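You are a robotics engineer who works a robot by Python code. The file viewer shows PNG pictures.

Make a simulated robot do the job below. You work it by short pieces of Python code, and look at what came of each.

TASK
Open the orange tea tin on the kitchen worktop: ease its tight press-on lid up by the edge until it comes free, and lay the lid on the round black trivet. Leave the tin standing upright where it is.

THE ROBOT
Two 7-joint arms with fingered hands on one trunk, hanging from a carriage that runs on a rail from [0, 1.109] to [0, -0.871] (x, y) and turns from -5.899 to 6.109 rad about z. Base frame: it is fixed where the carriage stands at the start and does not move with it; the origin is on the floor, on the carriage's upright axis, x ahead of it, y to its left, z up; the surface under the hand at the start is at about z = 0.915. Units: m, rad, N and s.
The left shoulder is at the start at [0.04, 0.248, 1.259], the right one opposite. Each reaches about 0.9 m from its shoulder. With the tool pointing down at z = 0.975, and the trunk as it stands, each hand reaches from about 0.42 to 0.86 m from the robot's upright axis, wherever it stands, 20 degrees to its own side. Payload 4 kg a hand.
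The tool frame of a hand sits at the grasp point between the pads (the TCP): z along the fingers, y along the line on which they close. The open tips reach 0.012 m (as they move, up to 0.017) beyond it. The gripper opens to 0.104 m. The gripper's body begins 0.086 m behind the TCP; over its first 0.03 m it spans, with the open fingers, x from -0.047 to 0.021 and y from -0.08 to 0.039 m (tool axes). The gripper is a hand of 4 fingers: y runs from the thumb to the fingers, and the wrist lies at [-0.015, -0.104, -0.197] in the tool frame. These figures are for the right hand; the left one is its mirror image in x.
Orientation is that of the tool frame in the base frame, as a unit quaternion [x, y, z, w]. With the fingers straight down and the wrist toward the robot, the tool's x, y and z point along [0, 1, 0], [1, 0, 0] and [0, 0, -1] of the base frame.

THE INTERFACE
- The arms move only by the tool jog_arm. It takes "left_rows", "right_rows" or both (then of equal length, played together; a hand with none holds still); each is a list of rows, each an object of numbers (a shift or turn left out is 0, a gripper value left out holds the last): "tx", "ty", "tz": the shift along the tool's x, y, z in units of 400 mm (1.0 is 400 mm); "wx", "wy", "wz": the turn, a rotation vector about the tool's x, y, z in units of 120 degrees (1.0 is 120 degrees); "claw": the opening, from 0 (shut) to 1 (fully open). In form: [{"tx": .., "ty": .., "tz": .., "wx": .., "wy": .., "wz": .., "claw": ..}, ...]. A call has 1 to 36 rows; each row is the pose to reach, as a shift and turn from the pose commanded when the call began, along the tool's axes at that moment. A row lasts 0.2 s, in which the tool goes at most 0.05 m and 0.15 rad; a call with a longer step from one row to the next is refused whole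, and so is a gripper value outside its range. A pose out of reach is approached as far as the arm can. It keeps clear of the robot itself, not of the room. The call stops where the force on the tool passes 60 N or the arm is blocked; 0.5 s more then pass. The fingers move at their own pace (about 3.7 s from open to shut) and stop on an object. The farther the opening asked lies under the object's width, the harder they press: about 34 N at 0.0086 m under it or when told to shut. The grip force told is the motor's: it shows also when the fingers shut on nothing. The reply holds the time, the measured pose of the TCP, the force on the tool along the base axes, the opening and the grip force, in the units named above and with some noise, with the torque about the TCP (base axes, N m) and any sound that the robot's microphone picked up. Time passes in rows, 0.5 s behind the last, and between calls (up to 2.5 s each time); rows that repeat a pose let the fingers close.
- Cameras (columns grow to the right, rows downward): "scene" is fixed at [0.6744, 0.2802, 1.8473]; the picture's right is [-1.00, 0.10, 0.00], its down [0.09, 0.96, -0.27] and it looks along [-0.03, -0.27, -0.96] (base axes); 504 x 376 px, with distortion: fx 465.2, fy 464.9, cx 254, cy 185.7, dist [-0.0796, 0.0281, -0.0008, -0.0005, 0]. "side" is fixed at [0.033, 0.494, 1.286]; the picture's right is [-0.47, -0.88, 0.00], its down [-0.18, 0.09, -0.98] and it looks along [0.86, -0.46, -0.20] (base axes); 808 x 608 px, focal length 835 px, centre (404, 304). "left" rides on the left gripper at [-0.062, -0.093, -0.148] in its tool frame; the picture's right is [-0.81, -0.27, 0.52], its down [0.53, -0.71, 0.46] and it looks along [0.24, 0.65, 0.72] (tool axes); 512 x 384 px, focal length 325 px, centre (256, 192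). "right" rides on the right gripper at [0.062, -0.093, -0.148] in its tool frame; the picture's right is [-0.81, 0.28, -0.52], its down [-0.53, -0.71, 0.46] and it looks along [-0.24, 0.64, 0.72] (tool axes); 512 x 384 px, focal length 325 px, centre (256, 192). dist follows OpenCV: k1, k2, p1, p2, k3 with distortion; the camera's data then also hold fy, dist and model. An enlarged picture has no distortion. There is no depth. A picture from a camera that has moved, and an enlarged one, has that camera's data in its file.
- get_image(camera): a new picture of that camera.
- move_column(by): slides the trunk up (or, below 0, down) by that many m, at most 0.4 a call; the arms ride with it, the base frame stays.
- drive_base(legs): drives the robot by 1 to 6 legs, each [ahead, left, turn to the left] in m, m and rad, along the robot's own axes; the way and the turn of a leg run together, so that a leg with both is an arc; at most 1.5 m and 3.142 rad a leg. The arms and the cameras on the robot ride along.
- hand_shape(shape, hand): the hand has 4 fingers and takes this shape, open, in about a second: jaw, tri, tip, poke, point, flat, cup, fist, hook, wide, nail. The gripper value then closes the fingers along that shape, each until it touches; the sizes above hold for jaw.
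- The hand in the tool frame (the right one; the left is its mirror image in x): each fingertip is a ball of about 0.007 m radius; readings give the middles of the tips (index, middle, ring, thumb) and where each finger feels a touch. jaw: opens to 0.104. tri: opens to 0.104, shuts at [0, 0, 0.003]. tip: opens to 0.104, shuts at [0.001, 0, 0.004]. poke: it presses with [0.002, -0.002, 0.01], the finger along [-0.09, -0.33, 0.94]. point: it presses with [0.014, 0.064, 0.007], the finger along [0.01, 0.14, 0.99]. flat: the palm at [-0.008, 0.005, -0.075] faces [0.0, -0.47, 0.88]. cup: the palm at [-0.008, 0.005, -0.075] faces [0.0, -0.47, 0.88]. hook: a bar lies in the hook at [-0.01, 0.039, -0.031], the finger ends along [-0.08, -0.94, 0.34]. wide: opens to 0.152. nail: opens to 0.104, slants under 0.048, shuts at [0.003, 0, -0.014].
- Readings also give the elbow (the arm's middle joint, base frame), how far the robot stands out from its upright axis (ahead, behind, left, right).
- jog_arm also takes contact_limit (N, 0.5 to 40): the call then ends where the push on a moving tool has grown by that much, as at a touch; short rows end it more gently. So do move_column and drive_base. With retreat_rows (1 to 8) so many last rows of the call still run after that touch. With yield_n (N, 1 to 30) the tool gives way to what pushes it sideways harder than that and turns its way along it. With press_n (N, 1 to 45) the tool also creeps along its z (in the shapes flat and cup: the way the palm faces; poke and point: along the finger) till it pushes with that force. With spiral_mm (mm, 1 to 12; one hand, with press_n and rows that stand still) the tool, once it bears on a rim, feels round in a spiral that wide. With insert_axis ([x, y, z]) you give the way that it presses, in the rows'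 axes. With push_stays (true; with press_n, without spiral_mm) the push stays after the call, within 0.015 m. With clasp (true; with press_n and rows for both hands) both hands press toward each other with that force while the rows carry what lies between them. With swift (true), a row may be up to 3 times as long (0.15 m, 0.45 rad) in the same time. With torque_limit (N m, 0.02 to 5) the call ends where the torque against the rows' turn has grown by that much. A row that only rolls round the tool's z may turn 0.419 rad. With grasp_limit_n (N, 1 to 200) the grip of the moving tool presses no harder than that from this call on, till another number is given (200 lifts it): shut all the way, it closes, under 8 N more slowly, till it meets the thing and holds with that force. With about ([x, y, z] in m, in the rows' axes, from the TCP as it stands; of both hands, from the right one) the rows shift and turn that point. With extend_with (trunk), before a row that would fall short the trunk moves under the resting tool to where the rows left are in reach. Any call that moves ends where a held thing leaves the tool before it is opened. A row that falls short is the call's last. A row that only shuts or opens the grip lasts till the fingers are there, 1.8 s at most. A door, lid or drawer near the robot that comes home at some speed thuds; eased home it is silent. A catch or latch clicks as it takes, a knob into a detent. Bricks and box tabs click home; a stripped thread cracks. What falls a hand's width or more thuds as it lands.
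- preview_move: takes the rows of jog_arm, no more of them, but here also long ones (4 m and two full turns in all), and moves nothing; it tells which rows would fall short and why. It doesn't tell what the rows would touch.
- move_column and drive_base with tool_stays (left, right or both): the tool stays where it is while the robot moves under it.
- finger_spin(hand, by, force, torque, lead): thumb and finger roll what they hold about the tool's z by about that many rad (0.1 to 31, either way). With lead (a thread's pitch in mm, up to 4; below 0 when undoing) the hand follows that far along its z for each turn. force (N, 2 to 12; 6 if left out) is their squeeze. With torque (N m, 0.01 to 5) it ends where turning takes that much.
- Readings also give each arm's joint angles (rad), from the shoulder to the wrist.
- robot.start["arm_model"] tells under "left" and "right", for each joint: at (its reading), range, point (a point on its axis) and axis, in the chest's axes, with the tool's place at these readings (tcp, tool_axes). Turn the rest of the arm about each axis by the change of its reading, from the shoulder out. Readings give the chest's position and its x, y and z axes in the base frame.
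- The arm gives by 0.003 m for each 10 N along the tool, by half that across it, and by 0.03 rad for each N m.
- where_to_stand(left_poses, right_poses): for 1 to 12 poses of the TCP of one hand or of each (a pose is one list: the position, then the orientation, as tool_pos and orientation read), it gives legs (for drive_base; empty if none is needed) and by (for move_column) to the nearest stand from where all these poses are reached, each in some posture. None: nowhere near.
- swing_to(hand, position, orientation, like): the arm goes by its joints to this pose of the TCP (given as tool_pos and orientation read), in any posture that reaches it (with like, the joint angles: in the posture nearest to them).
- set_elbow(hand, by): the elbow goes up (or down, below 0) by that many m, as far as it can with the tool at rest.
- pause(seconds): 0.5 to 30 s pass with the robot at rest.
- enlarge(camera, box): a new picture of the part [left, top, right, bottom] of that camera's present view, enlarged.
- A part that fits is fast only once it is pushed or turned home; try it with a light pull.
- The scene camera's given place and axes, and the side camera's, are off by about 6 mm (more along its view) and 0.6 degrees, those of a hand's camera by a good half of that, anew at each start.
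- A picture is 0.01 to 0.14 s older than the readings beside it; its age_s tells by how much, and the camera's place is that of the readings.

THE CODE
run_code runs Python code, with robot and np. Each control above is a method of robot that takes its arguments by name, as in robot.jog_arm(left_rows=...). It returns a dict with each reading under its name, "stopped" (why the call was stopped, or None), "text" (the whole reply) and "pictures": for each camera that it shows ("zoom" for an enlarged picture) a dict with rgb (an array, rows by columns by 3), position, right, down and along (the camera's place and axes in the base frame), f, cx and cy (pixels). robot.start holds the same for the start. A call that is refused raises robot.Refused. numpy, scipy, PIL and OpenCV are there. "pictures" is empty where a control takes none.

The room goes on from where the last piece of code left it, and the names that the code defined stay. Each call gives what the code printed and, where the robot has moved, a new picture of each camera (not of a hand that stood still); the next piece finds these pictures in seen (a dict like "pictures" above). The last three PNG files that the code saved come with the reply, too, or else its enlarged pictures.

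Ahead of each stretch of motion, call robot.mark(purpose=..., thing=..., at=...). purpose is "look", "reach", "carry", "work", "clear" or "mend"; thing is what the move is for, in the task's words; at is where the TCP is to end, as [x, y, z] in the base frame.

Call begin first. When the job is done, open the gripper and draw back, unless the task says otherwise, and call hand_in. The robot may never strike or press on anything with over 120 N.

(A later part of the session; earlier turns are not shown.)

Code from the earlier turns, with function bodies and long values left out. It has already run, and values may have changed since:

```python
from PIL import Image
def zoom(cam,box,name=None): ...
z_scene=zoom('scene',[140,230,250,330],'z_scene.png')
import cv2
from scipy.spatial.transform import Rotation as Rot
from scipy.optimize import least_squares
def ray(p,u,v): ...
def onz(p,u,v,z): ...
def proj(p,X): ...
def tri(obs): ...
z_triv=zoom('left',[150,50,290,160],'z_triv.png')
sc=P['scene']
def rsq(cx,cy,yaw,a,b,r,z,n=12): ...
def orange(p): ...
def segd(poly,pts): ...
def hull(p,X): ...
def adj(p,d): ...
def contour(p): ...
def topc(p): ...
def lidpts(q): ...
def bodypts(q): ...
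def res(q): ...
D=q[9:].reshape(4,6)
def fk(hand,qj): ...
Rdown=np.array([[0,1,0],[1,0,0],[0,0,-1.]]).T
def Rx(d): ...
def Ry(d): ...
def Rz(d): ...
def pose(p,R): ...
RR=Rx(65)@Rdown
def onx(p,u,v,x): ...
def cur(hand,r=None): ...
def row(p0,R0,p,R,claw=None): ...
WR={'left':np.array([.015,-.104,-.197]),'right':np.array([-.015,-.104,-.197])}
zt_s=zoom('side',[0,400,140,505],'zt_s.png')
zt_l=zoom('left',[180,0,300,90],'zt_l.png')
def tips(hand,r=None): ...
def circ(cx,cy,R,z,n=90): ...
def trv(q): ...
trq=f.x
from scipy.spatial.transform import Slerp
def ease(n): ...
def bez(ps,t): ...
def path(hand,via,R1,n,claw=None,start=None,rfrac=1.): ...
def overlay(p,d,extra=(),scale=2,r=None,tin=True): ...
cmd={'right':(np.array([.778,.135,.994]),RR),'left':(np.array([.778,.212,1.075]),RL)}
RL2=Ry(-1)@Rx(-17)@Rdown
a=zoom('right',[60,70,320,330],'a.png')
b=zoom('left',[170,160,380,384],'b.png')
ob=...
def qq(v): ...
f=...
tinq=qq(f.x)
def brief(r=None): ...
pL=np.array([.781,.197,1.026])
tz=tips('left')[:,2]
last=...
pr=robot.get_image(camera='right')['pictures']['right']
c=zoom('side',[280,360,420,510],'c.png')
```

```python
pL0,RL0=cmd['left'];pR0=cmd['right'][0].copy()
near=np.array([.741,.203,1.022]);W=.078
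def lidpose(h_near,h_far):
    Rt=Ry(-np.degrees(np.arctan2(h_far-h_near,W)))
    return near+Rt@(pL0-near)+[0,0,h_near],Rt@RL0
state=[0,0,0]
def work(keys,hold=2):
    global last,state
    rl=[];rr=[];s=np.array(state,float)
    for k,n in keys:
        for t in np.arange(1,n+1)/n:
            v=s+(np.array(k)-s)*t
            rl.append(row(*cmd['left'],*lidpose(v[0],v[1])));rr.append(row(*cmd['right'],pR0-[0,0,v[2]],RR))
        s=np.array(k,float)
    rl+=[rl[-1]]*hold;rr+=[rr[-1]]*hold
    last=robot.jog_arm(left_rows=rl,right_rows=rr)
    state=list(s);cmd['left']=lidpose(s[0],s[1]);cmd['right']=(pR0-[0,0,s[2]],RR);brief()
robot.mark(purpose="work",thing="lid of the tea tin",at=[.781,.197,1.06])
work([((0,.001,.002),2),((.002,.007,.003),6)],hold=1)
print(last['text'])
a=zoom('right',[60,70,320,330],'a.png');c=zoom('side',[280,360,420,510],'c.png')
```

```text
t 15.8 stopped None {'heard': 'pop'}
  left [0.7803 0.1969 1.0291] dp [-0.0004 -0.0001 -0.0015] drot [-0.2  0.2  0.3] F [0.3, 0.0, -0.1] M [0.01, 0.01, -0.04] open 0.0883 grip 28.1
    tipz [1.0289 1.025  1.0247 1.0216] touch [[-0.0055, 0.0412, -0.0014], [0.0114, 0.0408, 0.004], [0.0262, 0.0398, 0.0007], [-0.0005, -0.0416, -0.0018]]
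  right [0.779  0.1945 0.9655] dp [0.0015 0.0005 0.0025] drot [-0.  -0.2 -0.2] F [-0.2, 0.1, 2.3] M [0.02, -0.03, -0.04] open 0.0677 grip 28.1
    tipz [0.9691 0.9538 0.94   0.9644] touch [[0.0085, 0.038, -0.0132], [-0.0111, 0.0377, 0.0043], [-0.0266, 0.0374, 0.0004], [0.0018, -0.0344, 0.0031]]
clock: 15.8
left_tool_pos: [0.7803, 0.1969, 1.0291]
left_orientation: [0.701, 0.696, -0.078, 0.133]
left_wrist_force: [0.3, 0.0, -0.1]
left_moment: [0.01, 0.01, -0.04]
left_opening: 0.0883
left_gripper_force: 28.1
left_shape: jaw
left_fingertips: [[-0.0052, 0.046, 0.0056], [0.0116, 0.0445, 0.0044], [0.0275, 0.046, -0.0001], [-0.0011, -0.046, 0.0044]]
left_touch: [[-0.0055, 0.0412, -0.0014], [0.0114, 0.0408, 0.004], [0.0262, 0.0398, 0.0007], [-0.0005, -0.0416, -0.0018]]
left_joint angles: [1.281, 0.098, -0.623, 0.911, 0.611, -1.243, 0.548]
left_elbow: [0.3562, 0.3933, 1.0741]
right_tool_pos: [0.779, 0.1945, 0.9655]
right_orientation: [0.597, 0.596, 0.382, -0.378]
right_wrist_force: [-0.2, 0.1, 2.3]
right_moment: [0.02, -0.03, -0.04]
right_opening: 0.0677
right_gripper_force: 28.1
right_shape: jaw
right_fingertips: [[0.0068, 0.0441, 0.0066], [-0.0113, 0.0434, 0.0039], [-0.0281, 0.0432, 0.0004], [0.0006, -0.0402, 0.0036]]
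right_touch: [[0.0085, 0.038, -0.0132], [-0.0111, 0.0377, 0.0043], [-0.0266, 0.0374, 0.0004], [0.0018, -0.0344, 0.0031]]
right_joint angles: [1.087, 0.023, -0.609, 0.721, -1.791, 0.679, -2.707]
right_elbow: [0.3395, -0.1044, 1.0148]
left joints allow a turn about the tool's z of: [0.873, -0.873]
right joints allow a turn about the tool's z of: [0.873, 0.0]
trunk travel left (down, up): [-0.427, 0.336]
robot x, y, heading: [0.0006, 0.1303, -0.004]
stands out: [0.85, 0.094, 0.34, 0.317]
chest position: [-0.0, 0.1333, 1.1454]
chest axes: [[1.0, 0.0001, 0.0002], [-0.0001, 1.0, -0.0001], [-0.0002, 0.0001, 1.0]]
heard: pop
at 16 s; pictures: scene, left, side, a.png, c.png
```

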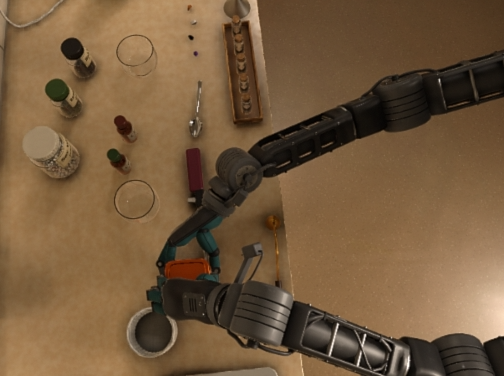

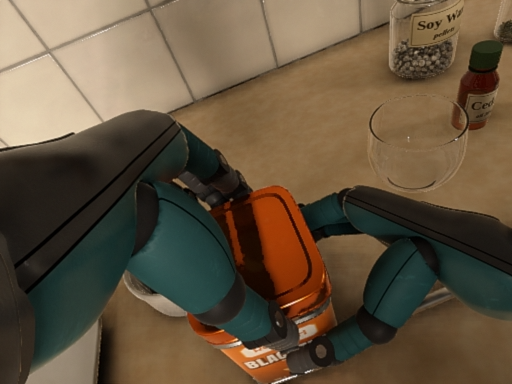

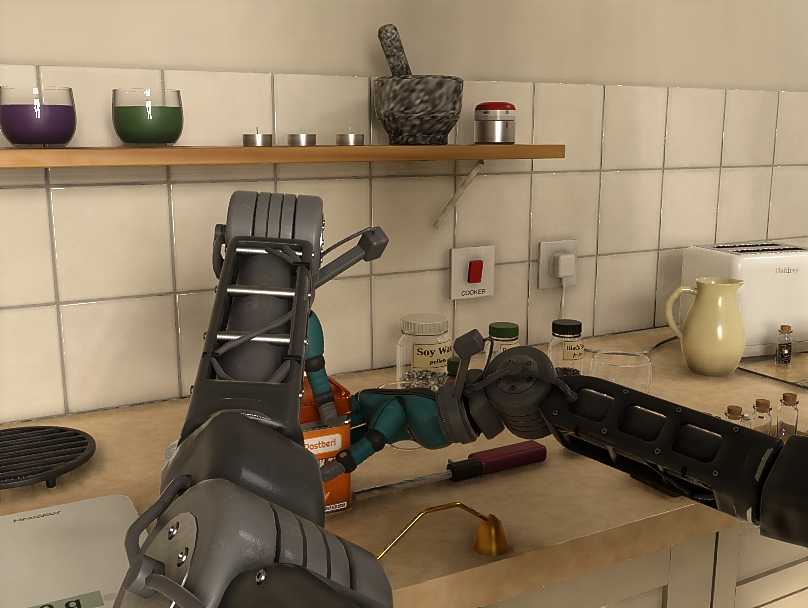

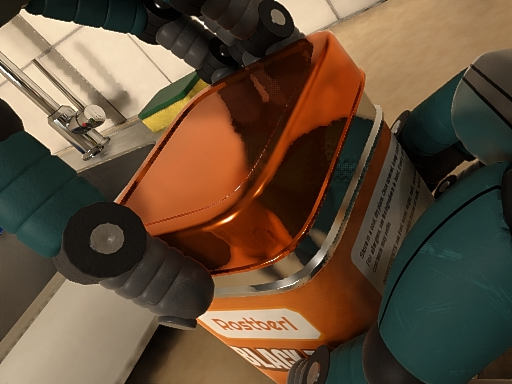

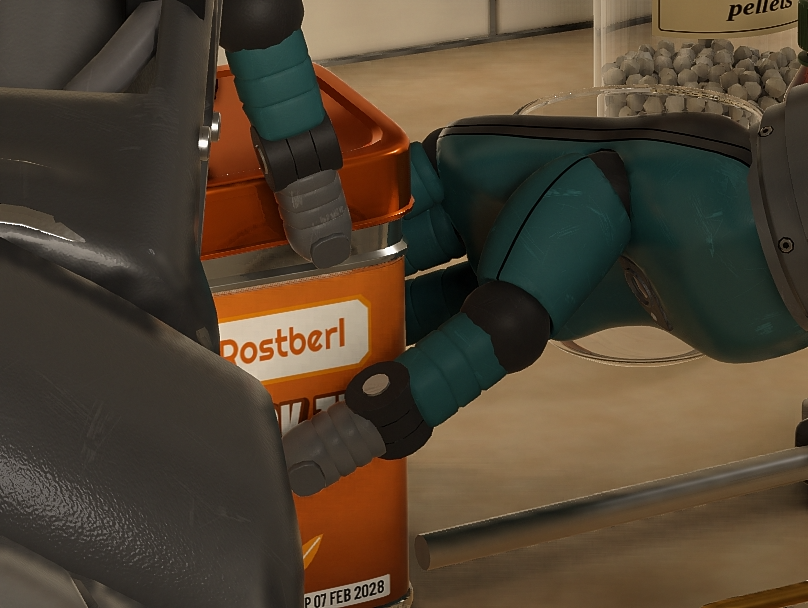

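```python
robot.mark(purpose="work",thing="lid of the tea tin",at=[.781,.197,1.076])
work([((.018,.02,.002),4),((.05,.05,.0),4)],hold=0)
pr=robot.get_image(camera='right')['pictures']['right'];Image.fromarray(cv2.resize(pr['rgb'],None,fx=2,fy=2,interpolation=cv2.INTER_CUBIC)).save('a.png')
c=zoom('side',[250,320,420,530],'c.png');b=zoom('left',[160,160,380,384],'b.png')
print(last['left_joint angles'],last['right_joint angles'],last['left_fingertips'])
```

```text
t 17.8 stopped None {}
  left [0.7807 0.1972 1.0735] dp [-0.0003  0.0002 -0.0025] drot [ 0.2 -0.3 -0.2] F [0.3, 0.1, 0.5] M [0.0, 0.03, 0.02] open 0.0885 grip 27.8
    tipz [1.0705 1.0669 1.0666 1.0675] touch [[-0.0065, 0.0416, 0.006], [0.0105, 0.0406, 0.0047], [0.0254, 0.0402, 0.0], [0.001, -0.0397, 0.0034]]
  right [0.7791 0.1946 0.9658] dp [ 0.0016  0.0006 -0.0002] drot [-0.  -0.1 -0.4] F [-0.5, 1.3, 1.9] M [0.01, -0.04, -0.01] open 0.0677 grip 28.2
    tipz [0.9678 0.954  0.9403 0.9649] touch [[0.0074, 0.0383, -0.0127], [-0.0113, 0.0379, 0.0042], [-0.0272, 0.0386, 0.001], [0.0002, -0.0349, 0.0038]]
[1.424, 0.042, -0.595, 0.745, 0.651, -1.312, 0.492] [1.089, 0.024, -0.613, 0.723, -1.794, 0.681, -2.7] [[-0.0058, 0.046, 0.0059], [0.0116, 0.0445, 0.0044], [0.0275, 0.046, -0.0001], [0.0012, -0.0451, 0.0049]]
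at 18 s; pictures: scene, left, side, a.png, c.png, b.png
```

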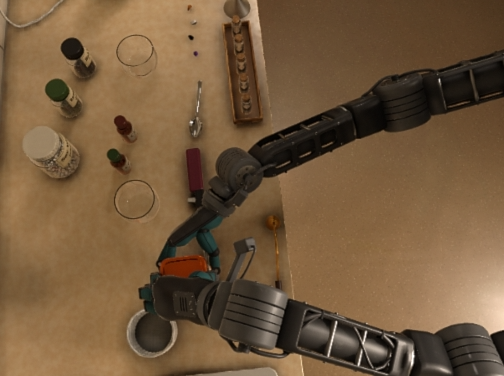

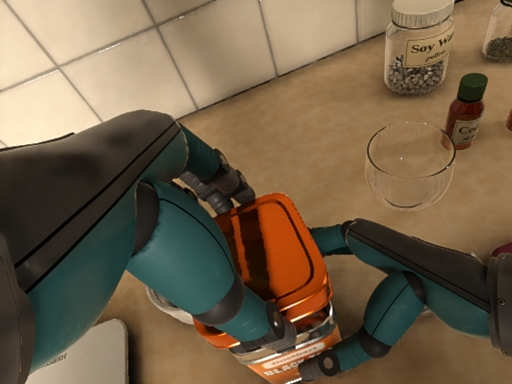

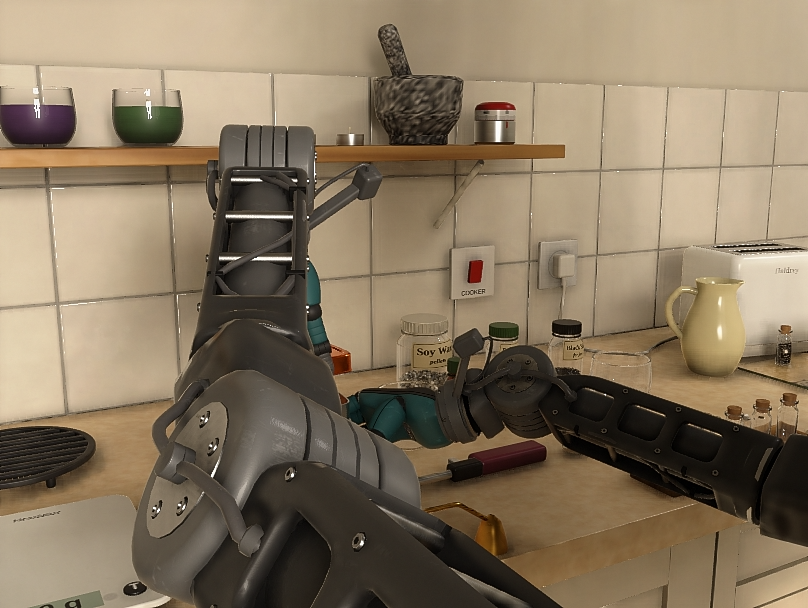

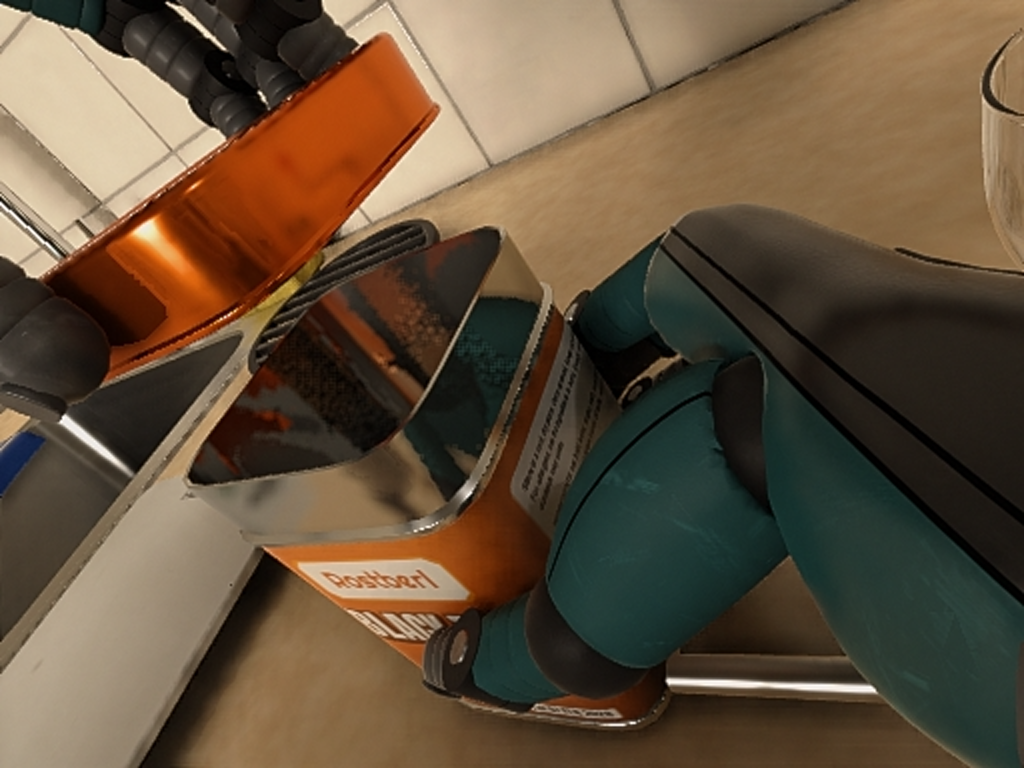

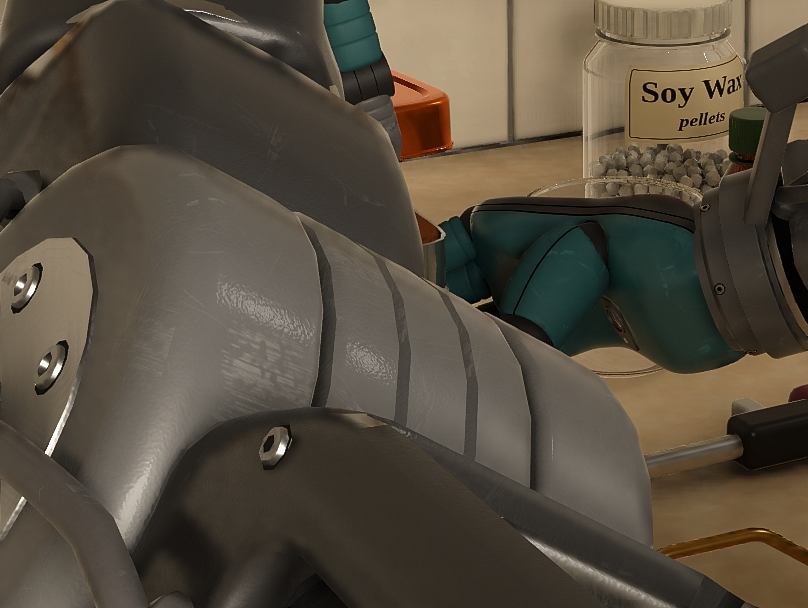

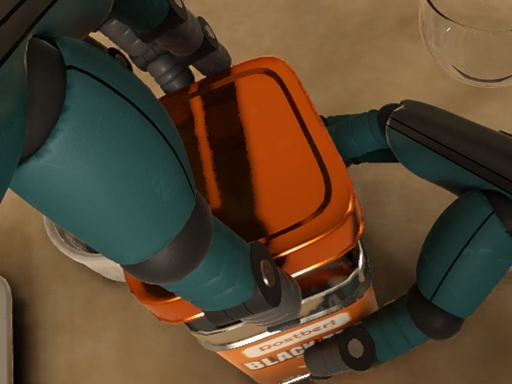

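```python
RR2=Rx(35)@Rdown;pR2=np.array([.54,.0,1.06])
rows=[dict(claw=1.)]+path('right',[[.779,.11,1.0],[.78,.06,1.05],pR2],RR2,13,1.,start=cmd['right'])
p0,R0=cmd['right']
for r_ in rows[1:8]: print((p0+R0@np.array([r_['tx'],r_['ty'],r_['tz']])*.4).round(3))
pv=robot.preview_move(right_rows=rows);print(pv['text'])
if 'every row' in pv['text']:
    robot.mark(purpose="clear",thing="orange tea tin",at=pR2.tolist())
    last=robot.jog_arm(right_rows=rows);cmd['right']=(pR2,RR2);print(last['text'])
```

```text
[0.778 0.182 0.971]
[0.778 0.168 0.978]
[0.777 0.151 0.986]
[0.774 0.133 0.996]
[0.768 0.115 1.006]
[0.757 0.097 1.017]
[0.74  0.079 1.027]
every row is in reach
right fingertips at the last pose, as now bent (base frame): [[0.585, 0.007, 1.057], [0.584, -0.007, 1.05], [0.584, -0.024, 1.043], [0.501, 0.001, 1.057]]
clock: 22.3
left_tool_pos: [0.7806, 0.1976, 1.0731]
left_orientation: [0.701, 0.698, -0.096, 0.111]
left_wrist_force: [0.0, 0.1, -0.4]
left_moment: [-0.03, -0.03, 0.04]
left_opening: 0.0889
left_gripper_force: 27.7
left_shape: jaw
left_fingertips: [[-0.0056, 0.0458, 0.006], [0.0103, 0.045, 0.0049], [0.0265, 0.0443, 0.0013], [-0.0007, -0.045, 0.0057]]
left_touch: [[-0.0044, 0.0408, 0.0077], [0.0114, 0.0405, 0.004], [0.0261, 0.0384, 0.0007], [-0.0003, -0.0412, 0.0028]]
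left_joint angles: [1.422, 0.044, -0.597, 0.747, 0.649, -1.311, 0.492]
left_elbow: [0.3638, 0.378, 1.1229]
right_tool_pos: [0.5413, -0.0006, 1.0596]
right_orientation: [0.674, 0.675, 0.212, -0.213]
right_wrist_force: [-0.5, -0.4, -0.7]
right_moment: [0.02, -0.02, 0.0]
right_opening: 0.1028
right_gripper_force: 0.0
right_shape: jaw
right_fingertips: [[0.006, 0.0554, 0.0038], [-0.0114, 0.0585, 0.004], [-0.0281, 0.0599, -0.001], [0.0007, -0.0603, 0.0017]]
right_joint angles: [0.913, 0.852, -0.588, 2.056, -1.991, 1.314, -2.039]
right_elbow: [0.2378, -0.3471, 1.0276]
right joints allow a turn about the tool's z of: [5.585, -0.698]
trunk travel left (down, up): [-0.427, 0.336]
robot x, y, heading: [0.0006, 0.1303, -0.004]
stands out: [0.851, 0.094, 0.322, 0.564]
chest position: [-0.0002, 0.1335, 1.1458]
chest axes: [[1.0, 0.0002, 0.0], [-0.0002, 1.0, 0.0001], [0.0, -0.0001, 1.0]]
at 22 s; pictures: scene, right, side
```

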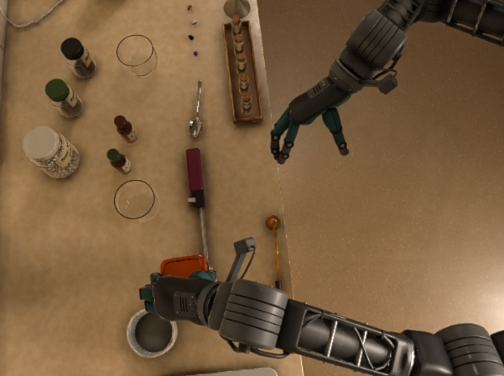

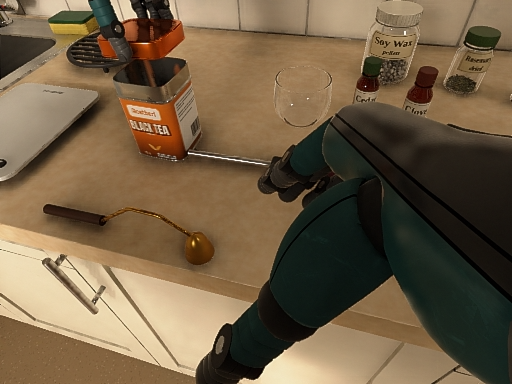

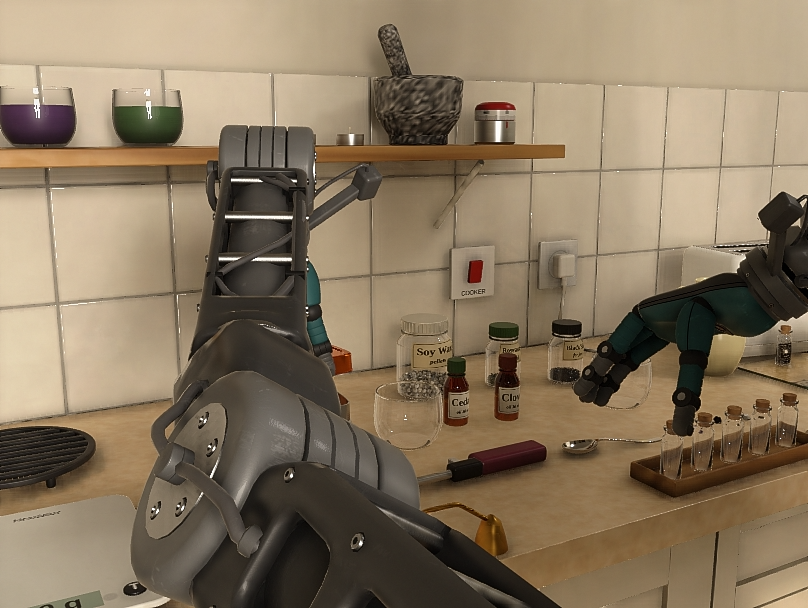

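```python
c0=np.array([0,.1335,0])
def tocur(p,R,y0,th):
    Q=Rz(-th);return c0+Q@(np.array(p)-[0,y0,0]),Q@R
for y0,th,psi in((.45,-70,20),(.45,-62,20),(.42,-60,25),(.48,-70,25)):
    RT=Rz(psi)@RL2;pT=np.array([1.027,.464,.944])+Rz(psi)@[0,-.006,0]
    s=np.array([0,y0,1.1455])+Rz(th)@[.04,.2483,0]
    sl=Slerp([0,1],Rot.from_matrix([RL2,RT]))
    rows=[row(*cmd['left'],*tocur(cmd['left'][0]*(1-t)+(pT+[0,0,.03])*t,sl(t).as_matrix(),y0,th)) for t in np.linspace(0,1,6)]+[row(*cmd['left'],*tocur(pT-[0,0,.005],RT,y0,th))]
    print(y0,th,psi,np.linalg.norm(pT+RT@WR['left']-s).round(4),robot.preview_move(left_rows=rows)['text'].split('\n')[0])
```

```text
0.45 -70 20 0.657 every row is in reach
0.45 -62 20 0.6673 every row is in reach
0.42 -60 25 0.6679 every row is in reach
0.48 -70 25 0.6571 every row is in reach
at 22 s; pictures: scene, side
```

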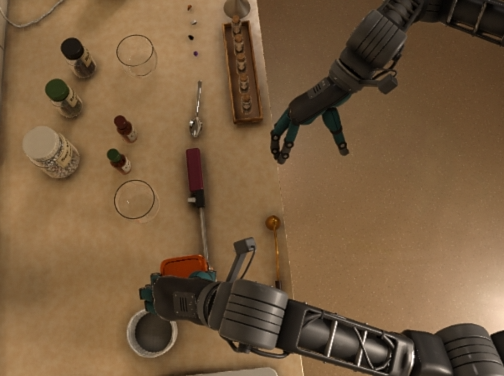

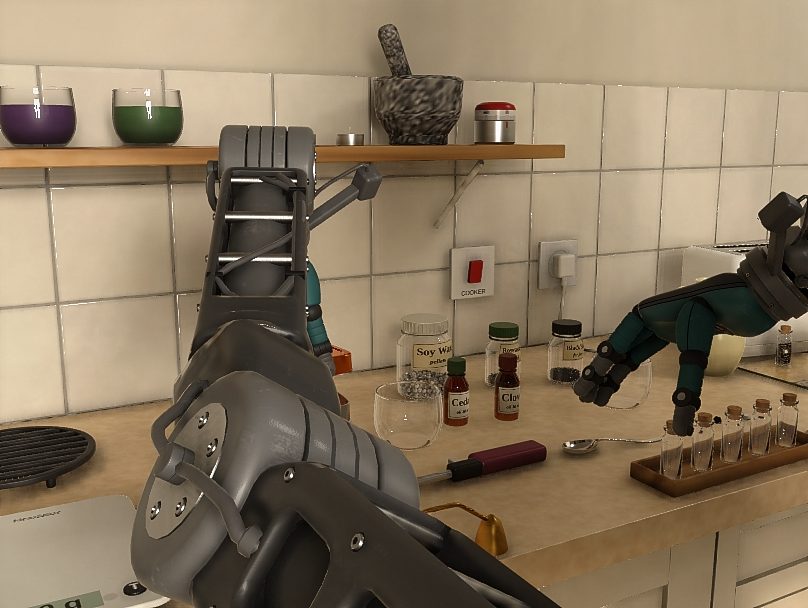

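```python
robot.mark(purpose="carry",thing="lid to the round black trivet",at=[1.029,.458,.945])
last=robot.drive_base(legs=[[-.188,.278,np.radians(-68)]],tool_stays='left');print(last['text'])
```

```text
clock: 32.4
left_tool_pos: [0.7793, 0.1988, 1.0744]
left_orientation: [0.701, 0.697, -0.1, 0.112]
left_wrist_force: [-0.5, -0.4, -0.4]
left_moment: [-0.01, -0.02, -0.03]
left_opening: 0.0883
left_gripper_force: 27.9
left_shape: jaw
left_fingertips: [[-0.0062, 0.0454, 0.0066], [0.0103, 0.045, 0.0049], [0.0265, 0.0443, 0.0013], [0.0004, -0.0446, 0.0052]]
left_touch: [[-0.0053, 0.0411, 0.0073], [0.0108, 0.0405, 0.0047], [0.0262, 0.0392, 0.0012], [0.0006, -0.0414, 0.003]]
left_joint angles: [0.536, 1.182, 0.07, 1.665, 0.684, -1.686, 1.148]
left_elbow: [0.5567, 0.538, 1.0527]
right_tool_pos: [0.0778, -0.1005, 1.0591]
right_orientation: [0.936, 0.183, 0.295, -0.059]
right_wrist_force: [-0.3, -0.2, -0.9]
right_moment: [0.0, 0.01, 0.0]
right_opening: 0.1028
right_gripper_force: 0.1
right_shape: jaw
right_fingertips: [[0.006, 0.0554, 0.0038], [-0.0114, 0.0585, 0.004], [-0.0281, 0.0599, -0.001], [0.0007, -0.0603, 0.0017]]
right_joint angles: [0.911, 0.852, -0.588, 2.056, -1.99, 1.314, -2.039]
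right_elbow: [-0.3582, 0.0587, 1.0248]
trunk travel left (down, up): [-0.427, 0.336]
robot x, y, heading: [0.0034, 0.4526, -1.192]
stands out: [0.616, 0.094, 0.706, 0.564]
chest position: [-0.0017, 0.452, 1.1449]
chest axes: [[0.3735, -0.9276, -0.0001], [0.9276, 0.3735, -0.0003], [0.0003, 0.0, 1.0]]
at 32 s; pictures: scene, right, side
```

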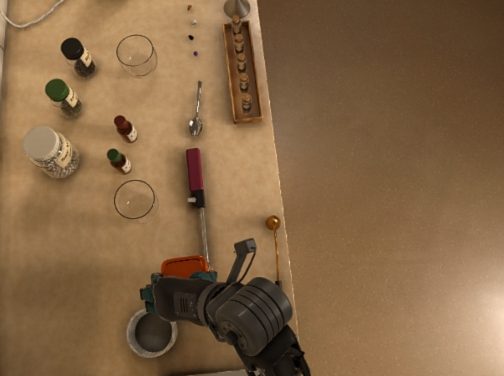

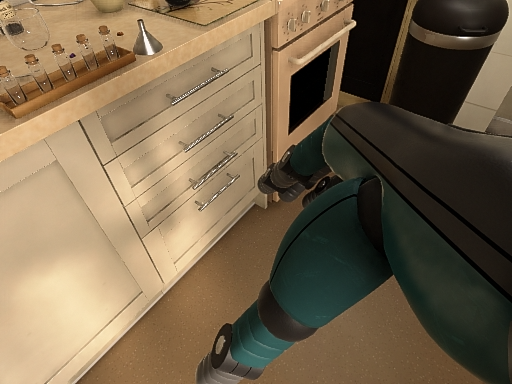

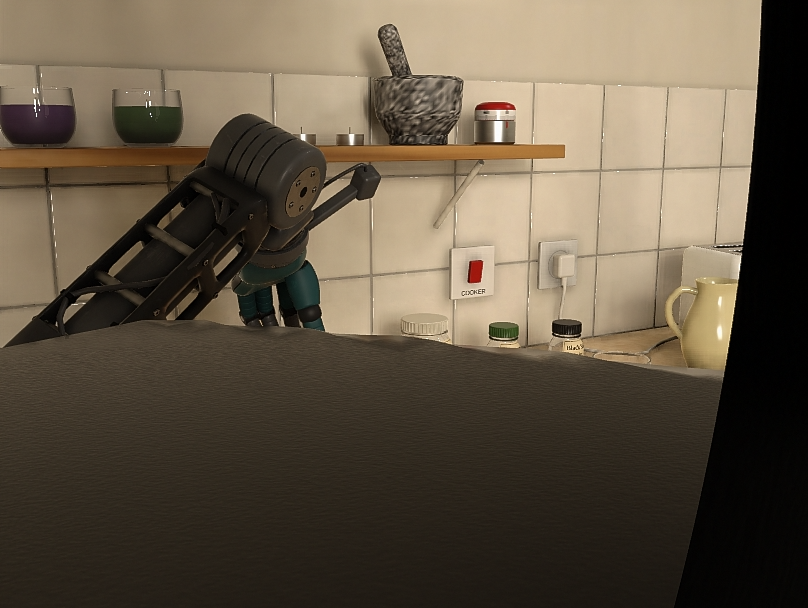

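```python
cmd['left']=(np.array([.780,.198,1.074]),RL2)
RT=Rz(20)@RL2;pT=np.array([1.027,.464,.944])+Rz(20)@[0,-.006,0]
pA=pT+[0,0,.025]
rows=path('left',[[.88,.32,1.078],[1.02,.455,1.05],pA],RT,14,None,start=cmd['left'])
pv=robot.preview_move(left_rows=rows);print(pv['text'])
if 'every row' in pv['text']:
    robot.mark(purpose="carry",thing="lid to the round black trivet",at=pT.tolist())
    last=robot.jog_arm(left_rows=rows);cmd['left']=(pA,RT);print(last['text']);print(tips('left').round(4))
    pl=last['pictures'].get('left') or robot.get_image(camera='left')['pictures']['left']
    Image.fromarray(overlay(pl,D[2],[trv(trq)],tin=False)).save('ol.png')
```

```text
every row is in reach
left fingertips at the last pose, as now bent (base frame): [[1.074, 0.466, 0.965], [1.069, 0.482, 0.961], [1.062, 0.497, 0.961], [0.988, 0.441, 0.963]]
clock: 35.8
left_tool_pos: [1.0286, 0.4577, 0.9685]
left_orientation: [0.57, 0.808, -0.078, 0.129]
left_wrist_force: [-0.4, -0.9, -0.6]
left_moment: [0.03, -0.02, 0.0]
left_opening: 0.0883
left_gripper_force: 27.8
left_shape: jaw
left_fingertips: [[-0.0062, 0.0454, 0.0066], [0.0103, 0.045, 0.0049], [0.0265, 0.0443, 0.0013], [0.0004, -0.0446, 0.0052]]
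left_touch: [[-0.0067, 0.0411, 0.0068], [0.0118, 0.0409, 0.0041], [0.0259, 0.0387, 0.0012], [0.0, -0.0405, 0.0022]]
left_joint angles: [0.56, 1.288, 0.175, 0.679, 0.639, -1.105, 0.728]
left_elbow: [0.5631, 0.5567, 1.0889]
right_tool_pos: [0.0782, -0.1005, 1.0592]
right_orientation: [0.935, 0.183, 0.296, -0.059]
right_wrist_force: [0.2, -0.6, 0.8]
right_moment: [-0.01, -0.01, 0.01]
right_opening: 0.1028
right_gripper_force: 0.0
right_shape: jaw
right_fingertips: [[0.006, 0.0554, 0.0038], [-0.0114, 0.0585, 0.004], [-0.0281, 0.0599, -0.001], [0.0007, -0.0603, 0.0017]]
right_joint angles: [0.911, 0.852, -0.588, 2.056, -1.99, 1.314, -2.039]
right_elbow: [-0.3582, 0.0587, 1.0248]
left joints allow a turn about the tool's z of: [0.698, -0.349]
trunk travel left (down, up): [-0.427, 0.336]
robot x, y, heading: [0.0034, 0.4526, -1.192]
stands out: [0.616, 0.094, 1.029, 0.564]
chest position: [-0.0014, 0.4521, 1.1448]
chest axes: [[0.3735, -0.9276, 0.0001], [0.9276, 0.3735, 0.0], [-0.0001, 0.0, 1.0]]
[[1.0741 0.4657 0.965 ]
 [1.0683 0.4809 0.9617]
 [1.062  0.4962 0.9603]
 [0.9871 0.4416 0.9625]]
at 36 s; pictures: scene, left, side, ol.png
```

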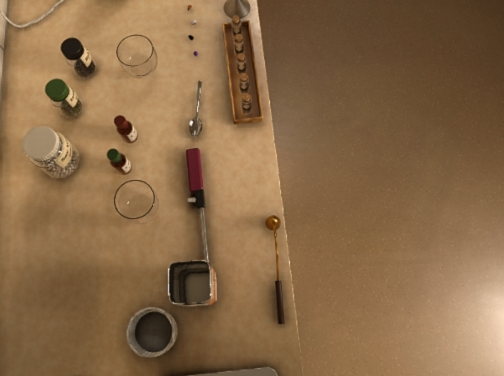

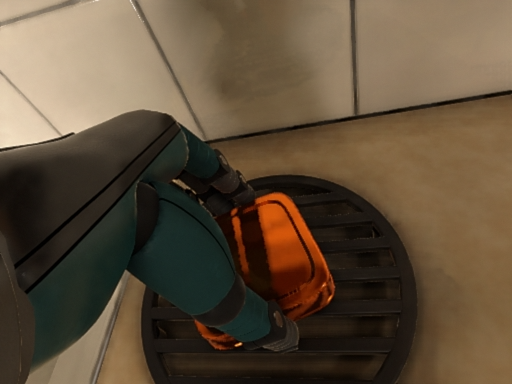

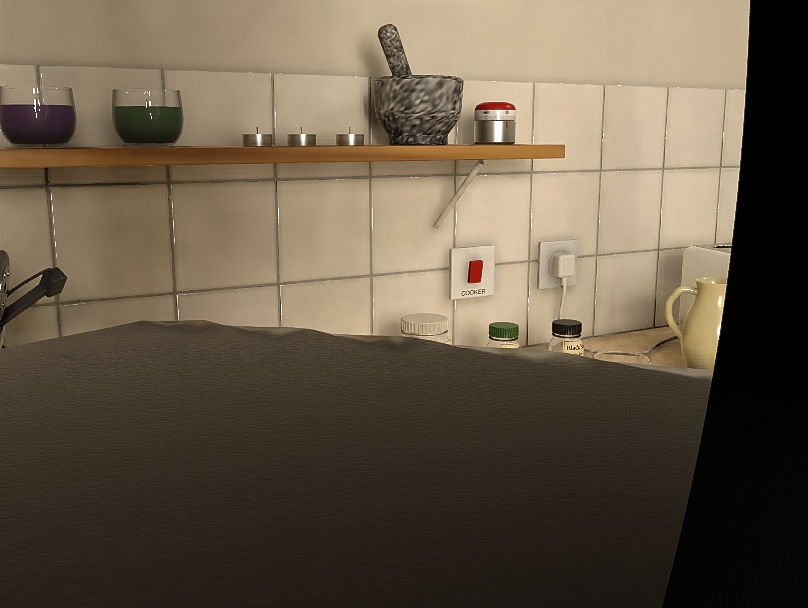

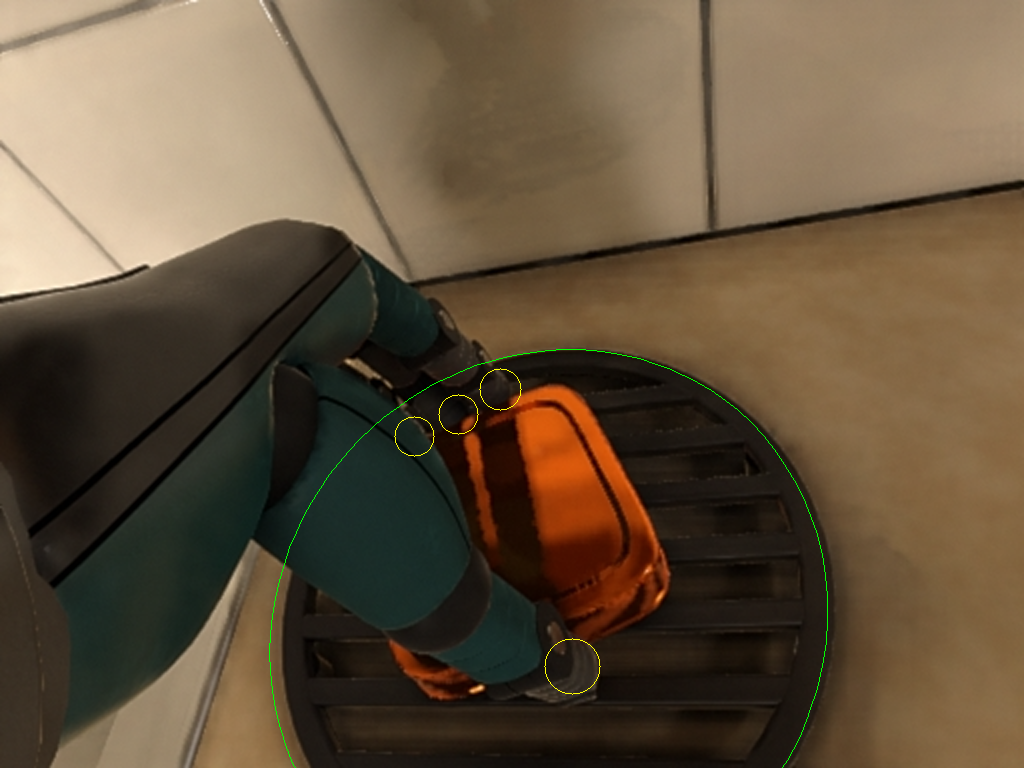

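```python
dz=[.005,.010,.014,.017,.019,.021,.023,.025,.027,.029,.031]
rows=[row(*cmd['left'],pA+[0,-.003*min(1,d/.014),-d],RT) for d in dz]
robot.mark(purpose="carry",thing="lid to the round black trivet",at=[1.029,.455,.946])
last=robot.jog_arm(left_rows=rows,contact_limit=3)
print(last['stopped']);print('\n'.join(l for l in last['text'].split('\n') if not l.startswith('right')));print(tips('left').round(4))
b=zoom('left',[130,150,430,384],'b.png')
```

```text
stopped in row 7 (left hand): the force on the tool changed by as much as was asked; the commanded pose now lies on the row's line, as far along as the tool got
clock: 37.6
left_tool_pos: [1.0294, 0.4546, 0.9529]
left_orientation: [0.57, 0.808, -0.076, 0.13]
left_wrist_force: [-0.5, 0.3, 0.6]
left_moment: [0.04, -0.03, 0.02]
left_opening: 0.0883
left_gripper_force: 28.1
left_shape: jaw
left_fingertips: [[-0.0062, 0.0454, 0.0066], [0.0109, 0.0448, 0.0044], [0.0283, 0.0444, 0.0003], [0.0004, -0.0446, 0.0052]]
left_touch: [[-0.0062, 0.0413, 0.007], [0.0111, 0.0413, 0.0034], [0.0268, 0.0387, 0.0005], [-0.0001, -0.0406, 0.0026]]
left_joint angles: [0.518, 1.269, 0.194, 0.682, 0.637, -1.075, 0.744]
left_elbow: [0.5652, 0.5552, 1.0794]
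left joints allow a turn about the tool's z of: [0.698, -0.349]
trunk travel left (down, up): [-0.427, 0.336]
robot x, y, heading: [0.0034, 0.4526, -1.192]
stands out: [0.616, 0.094, 1.028, 0.564]
chest position: [-0.0013, 0.4521, 1.1448]
chest axes: [[0.3735, -0.9276, 0.0001], [0.9276, 0.3735, 0.0002], [-0.0002, 0.0, 1.0]]
stopped in row 7 (left hand): the force on the tool changed by as much as was asked; the commanded pose now lies on the row's line, as far along as the tool got
[[1.0749 0.4626 0.9496]
 [1.0686 0.4784 0.9466]
 [1.0622 0.4951 0.9453]
 [0.988  0.4384 0.9467]]
at 38 s; pictures: scene, left, side, b.png
```

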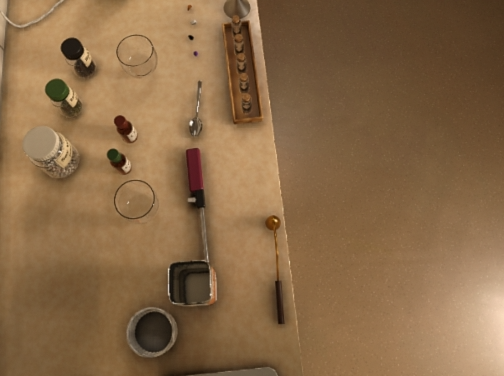

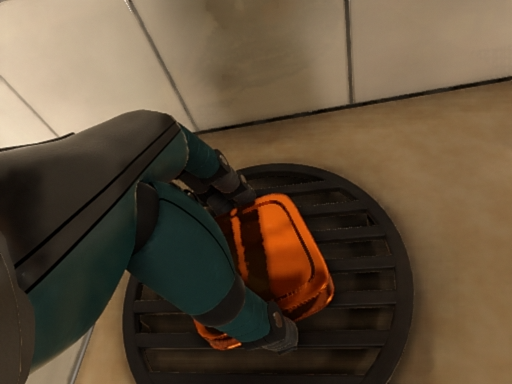

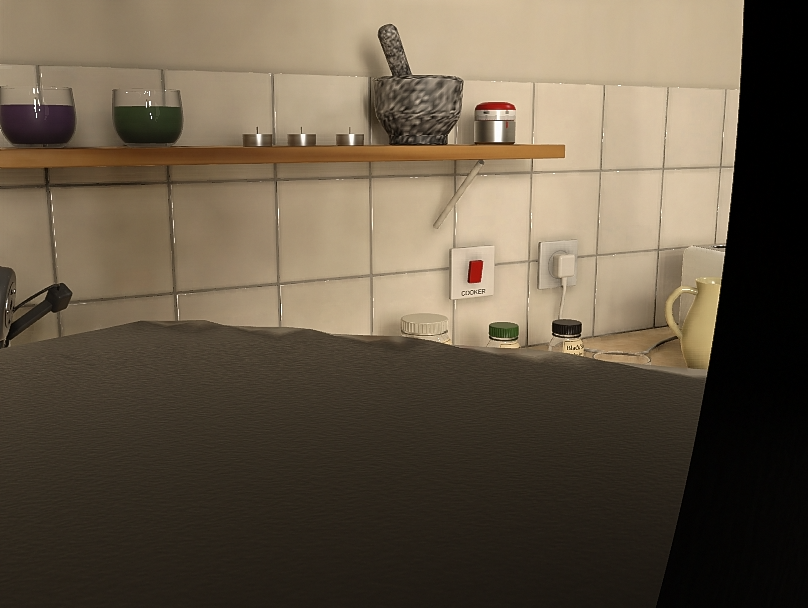

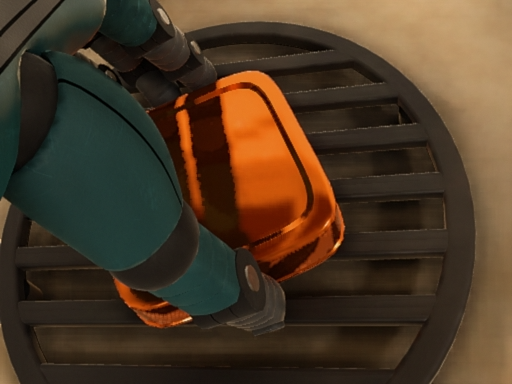

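```python
g=cv2.GaussianBlur(cv2.cvtColor(b['rgb'],cv2.COLOR_RGB2GRAY),(3,3),0).astype(float)
pts=[]
for ang in list(np.linspace(-100,36,18))+[152,160,168,176,184]:
    d=np.array([np.cos(np.radians(ang)),np.sin(np.radians(ang))]);rr=np.arange(200,270,.5);uv=np.array([238,245])+rr[:,None]*d
    ok=(uv[:,0]>=0)&(uv[:,0]<511)&(uv[:,1]>=0)&(uv[:,1]<383);uv=uv[ok]
    from scipy.ndimage import map_coordinates
    v=map_coordinates(g,[uv[:,1],uv[:,0]],order=1);dv=v[4:]-v[:-4];i=dv.argmax()
    if dv[i]>12: pts.append(uv[i+2])
pts=np.array(pts);print(len(pts))
# left camera offset carried in the tool frame
def adjL(p,r=None):
    R=cur('left',r)[1]@Rdown.T;return adj(p,np.r_[R@D[2][:3],R@D[2][3:]])
ob=[(adj(zt_s,D[1]),[(0,174),(120,155),(250,151),(400,163),(500,192),(553,255),(540,318),(480,373),(400,420),(200,482),(0,518)],8),
(adj(zt_l,D[2]),[(227,0),(150,67),(100,135),(81,200),(95,247),(140,265),(220,248),(300,200),(400,90),(432,15)],3),
(adj(z_triv,D[2]),[(320,83),(373,135),(139,250),(200,142),(340,225),(260,296),(355,97),(270,94),(155,198)],3),(adjL(b),pts,2)]
f=least_squares(lambda q:np.concatenate([segd(hull(p,trv(q)),np.array(u,float))/s for p,u,s in ob]),trq,x_scale=.01,loss='soft_l1')
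print(f.x,np.round(f.fun,1))
print('lid bottom est',last['left_tool_pos'][2]-(1.025-1.014))
```

```text
21
[1.02843945 0.46102686 0.08880502 0.93358553] [  0.6   0.8   0.3  -0.1  -0.3  -1.3  -0.9  -0.7  -0.2  -0.5  -0.2  -0.7
   0.5   1.5   2.    3.4   2.5   2.1   1.7   0.1  -0.6   0.   -0.6   1.1
   0.3  -0.7  -0.7  -0.6   0.    1.2  -0.3  -0.2  -0.1  -0.1  -0.1  -0.2
  -0.1  -0.   -0.2  -0.    0.2   0.1   0.4   0.4   0.3   0.2   0.2  -0.4
  -0.6 -20.9  -0.4]
lid bottom est 0.9419000000000001
at 38 s; pictures: none, as the robot has not moved
```

```python
pC=np.array([pA[0],pA[1]-.003,.953]);cmd['left']=(pC,RT)
pD=pC-[0,0,.002]
rows=[row(pC,RT,pD,RT)]*2
last=robot.jog_arm(left_rows=rows);cmd['left']=(pD,RT);brief();print(last['left_fingertips'])
b2=zoom('left',[130,150,430,384],'b.png')
```

```text
t 38.1 stopped None {}
  left [1.0298 0.4547 0.9526] dp [ 0.0007 -0.0007  0.0016] drot [-0.1 -0.3 -0.2] F [-0.8, -0.3, 4.2] M [0.1, -0.09, -0.01] open 0.0883 grip 27.9
    tipz [0.9491 0.9461 0.9449 0.9466] touch [[-0.0066, 0.0414, 0.0066], [0.0106, 0.0399, 0.0037], [0.0274, 0.0393, 0.0002], [-0.0002, -0.0412, 0.0029]]
  right [ 0.0775 -0.0999  1.0597] dp [-4.625e-01 -9.990e-02 -3.000e-04] drot [  0.2   0.  -67.8] F [0.4, -0.6, 0.8] M [0.01, -0.02, 0.0] open 0.1028 grip 0.1
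    tipz [1.0599 1.0497 1.0442 1.0588] touch None
[[-0.0062, 0.0454, 0.0066], [0.0109, 0.0448, 0.0044], [0.0283, 0.0444, 0.0003], [-0.0001, -0.046, 0.0053]]
at 38 s; pictures: scene, side, b.png
```

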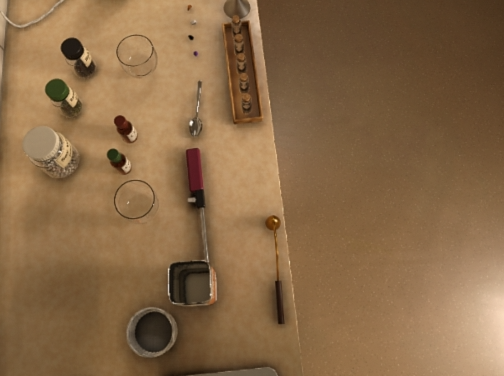

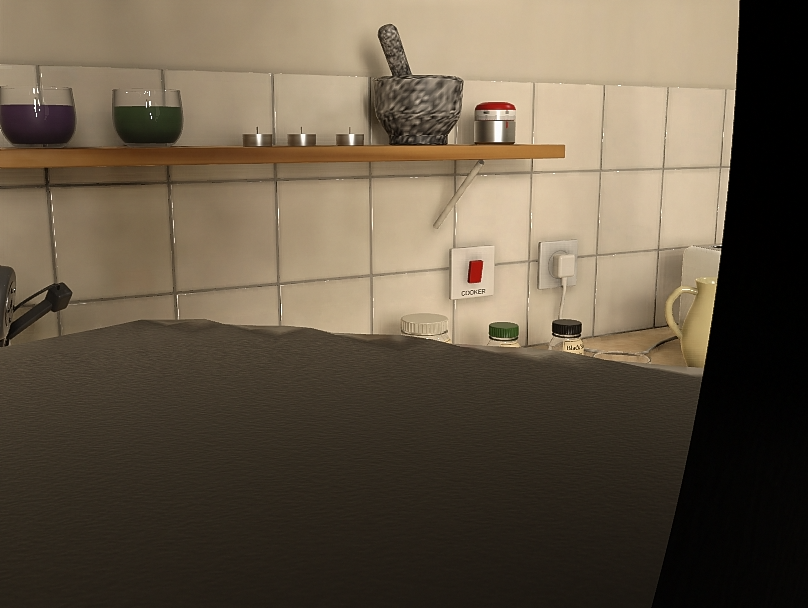

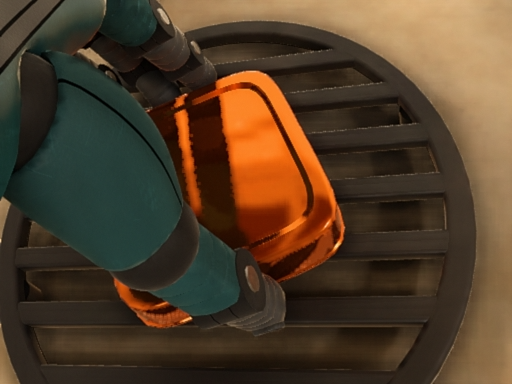

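```python
pE=np.array([.87,.47,1.085])
robot.mark(purpose="clear",thing="lid on the round black trivet",at=pE.tolist())
last=robot.jog_arm(left_rows=[row(pD,RT,pC,RT,.9),row(pD,RT,pC,RT,1.)]);cmd['left']=(pC,RT);brief();print(last['left_fingertips'])
if last['left_opening']>.098 and last['left_gripper_force']<2:
    rows=path('left',[pC+[0,0,.06],pC+[0,.005,.11],pE],RT,11,1.,start=cmd['left'])
    pv=robot.preview_move(left_rows=rows);print(pv['text'])
    if 'every row' in pv['text']:
        last=robot.jog_arm(left_rows=rows);cmd['left']=(pE,RT);brief();print(last['left_elbow'])
```

```text
t 40.0 stopped None {}
  left [1.0289 0.4552 0.9528] dp [-0.0002 -0.0002 -0.0002] drot [-0.2 -0.  -0.3] F [-0.6, 0.2, 0.0] M [0.02, 0.0, -0.01] open 0.1015 grip 0.1
    tipz [0.9524 0.9469 0.9463 0.9504] touch None
  right [ 0.0771 -0.0997  1.0595] dp [-0.4629 -0.0997 -0.0005] drot [  0.2   0.  -67.8] F [-1.1, 0.2, 0.0] M [-0.01, -0.04, 0.03] open 0.1028 grip 0.1
    tipz [1.0597 1.0495 1.044  1.0586] touch None
[[-0.0054, 0.0577, 0.0031], [0.0115, 0.0589, 0.0037], [0.0265, 0.06, -0.0003], [0.0011, -0.0602, 0.0011]]
every row is in reach
left fingertips at the last pose, as now bent (base frame): [[0.927, 0.484, 1.084], [0.923, 0.499, 1.078], [0.918, 0.515, 1.077], [0.814, 0.45, 1.082]]
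t 42.7 stopped None {}
  left [0.8702 0.4701 1.0851] dp [0.0002 0.0001 0.0001] drot [-0.1 -0.3  0. ] F [0.2, -1.2, -0.1] M [-0.01, 0.02, -0.02] open 0.1017 grip 0.0
    tipz [1.085  1.0795 1.0789 1.0824] touch None
  right [ 0.0771 -0.0998  1.0596] dp [-4.629e-01 -9.980e-02 -4.000e-04] drot [  0.    0.  -67.9] F [0.4, 0.4, 0.1] M [0.01, 0.0, 0.04] open 0.1028 grip 0.1
    tipz [1.0599 1.0497 1.0443 1.0586] touch None
[0.5292, 0.6001, 1.0069]
at 43 s; pictures: scene, left, side
```

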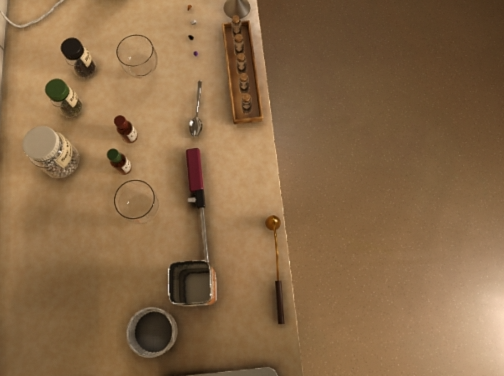

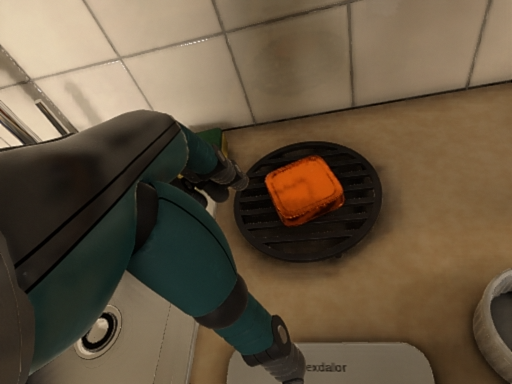

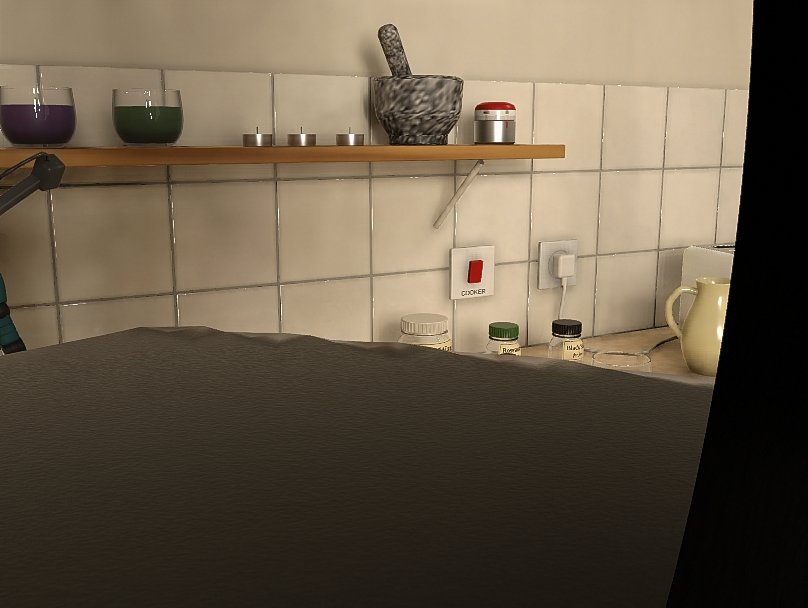

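```python
zoom('left',[215,125,405,275],'a.png')
zs=zoom('scene',[140,230,250,330]);Image.fromarray(np.hstack([z_scene['rgb'],zs['rgb']])).save('b.png')
now=robot.get_image(camera='scene')['pictures']['scene']['rgb']
Image.fromarray(np.hstack([now,np.clip(np.abs(now.astype(int)-sc['rgb'])*3,0,255).astype(np.uint8)])).save('c.png')
```

```text
at 43 s; pictures: a.png, b.png, c.png
```

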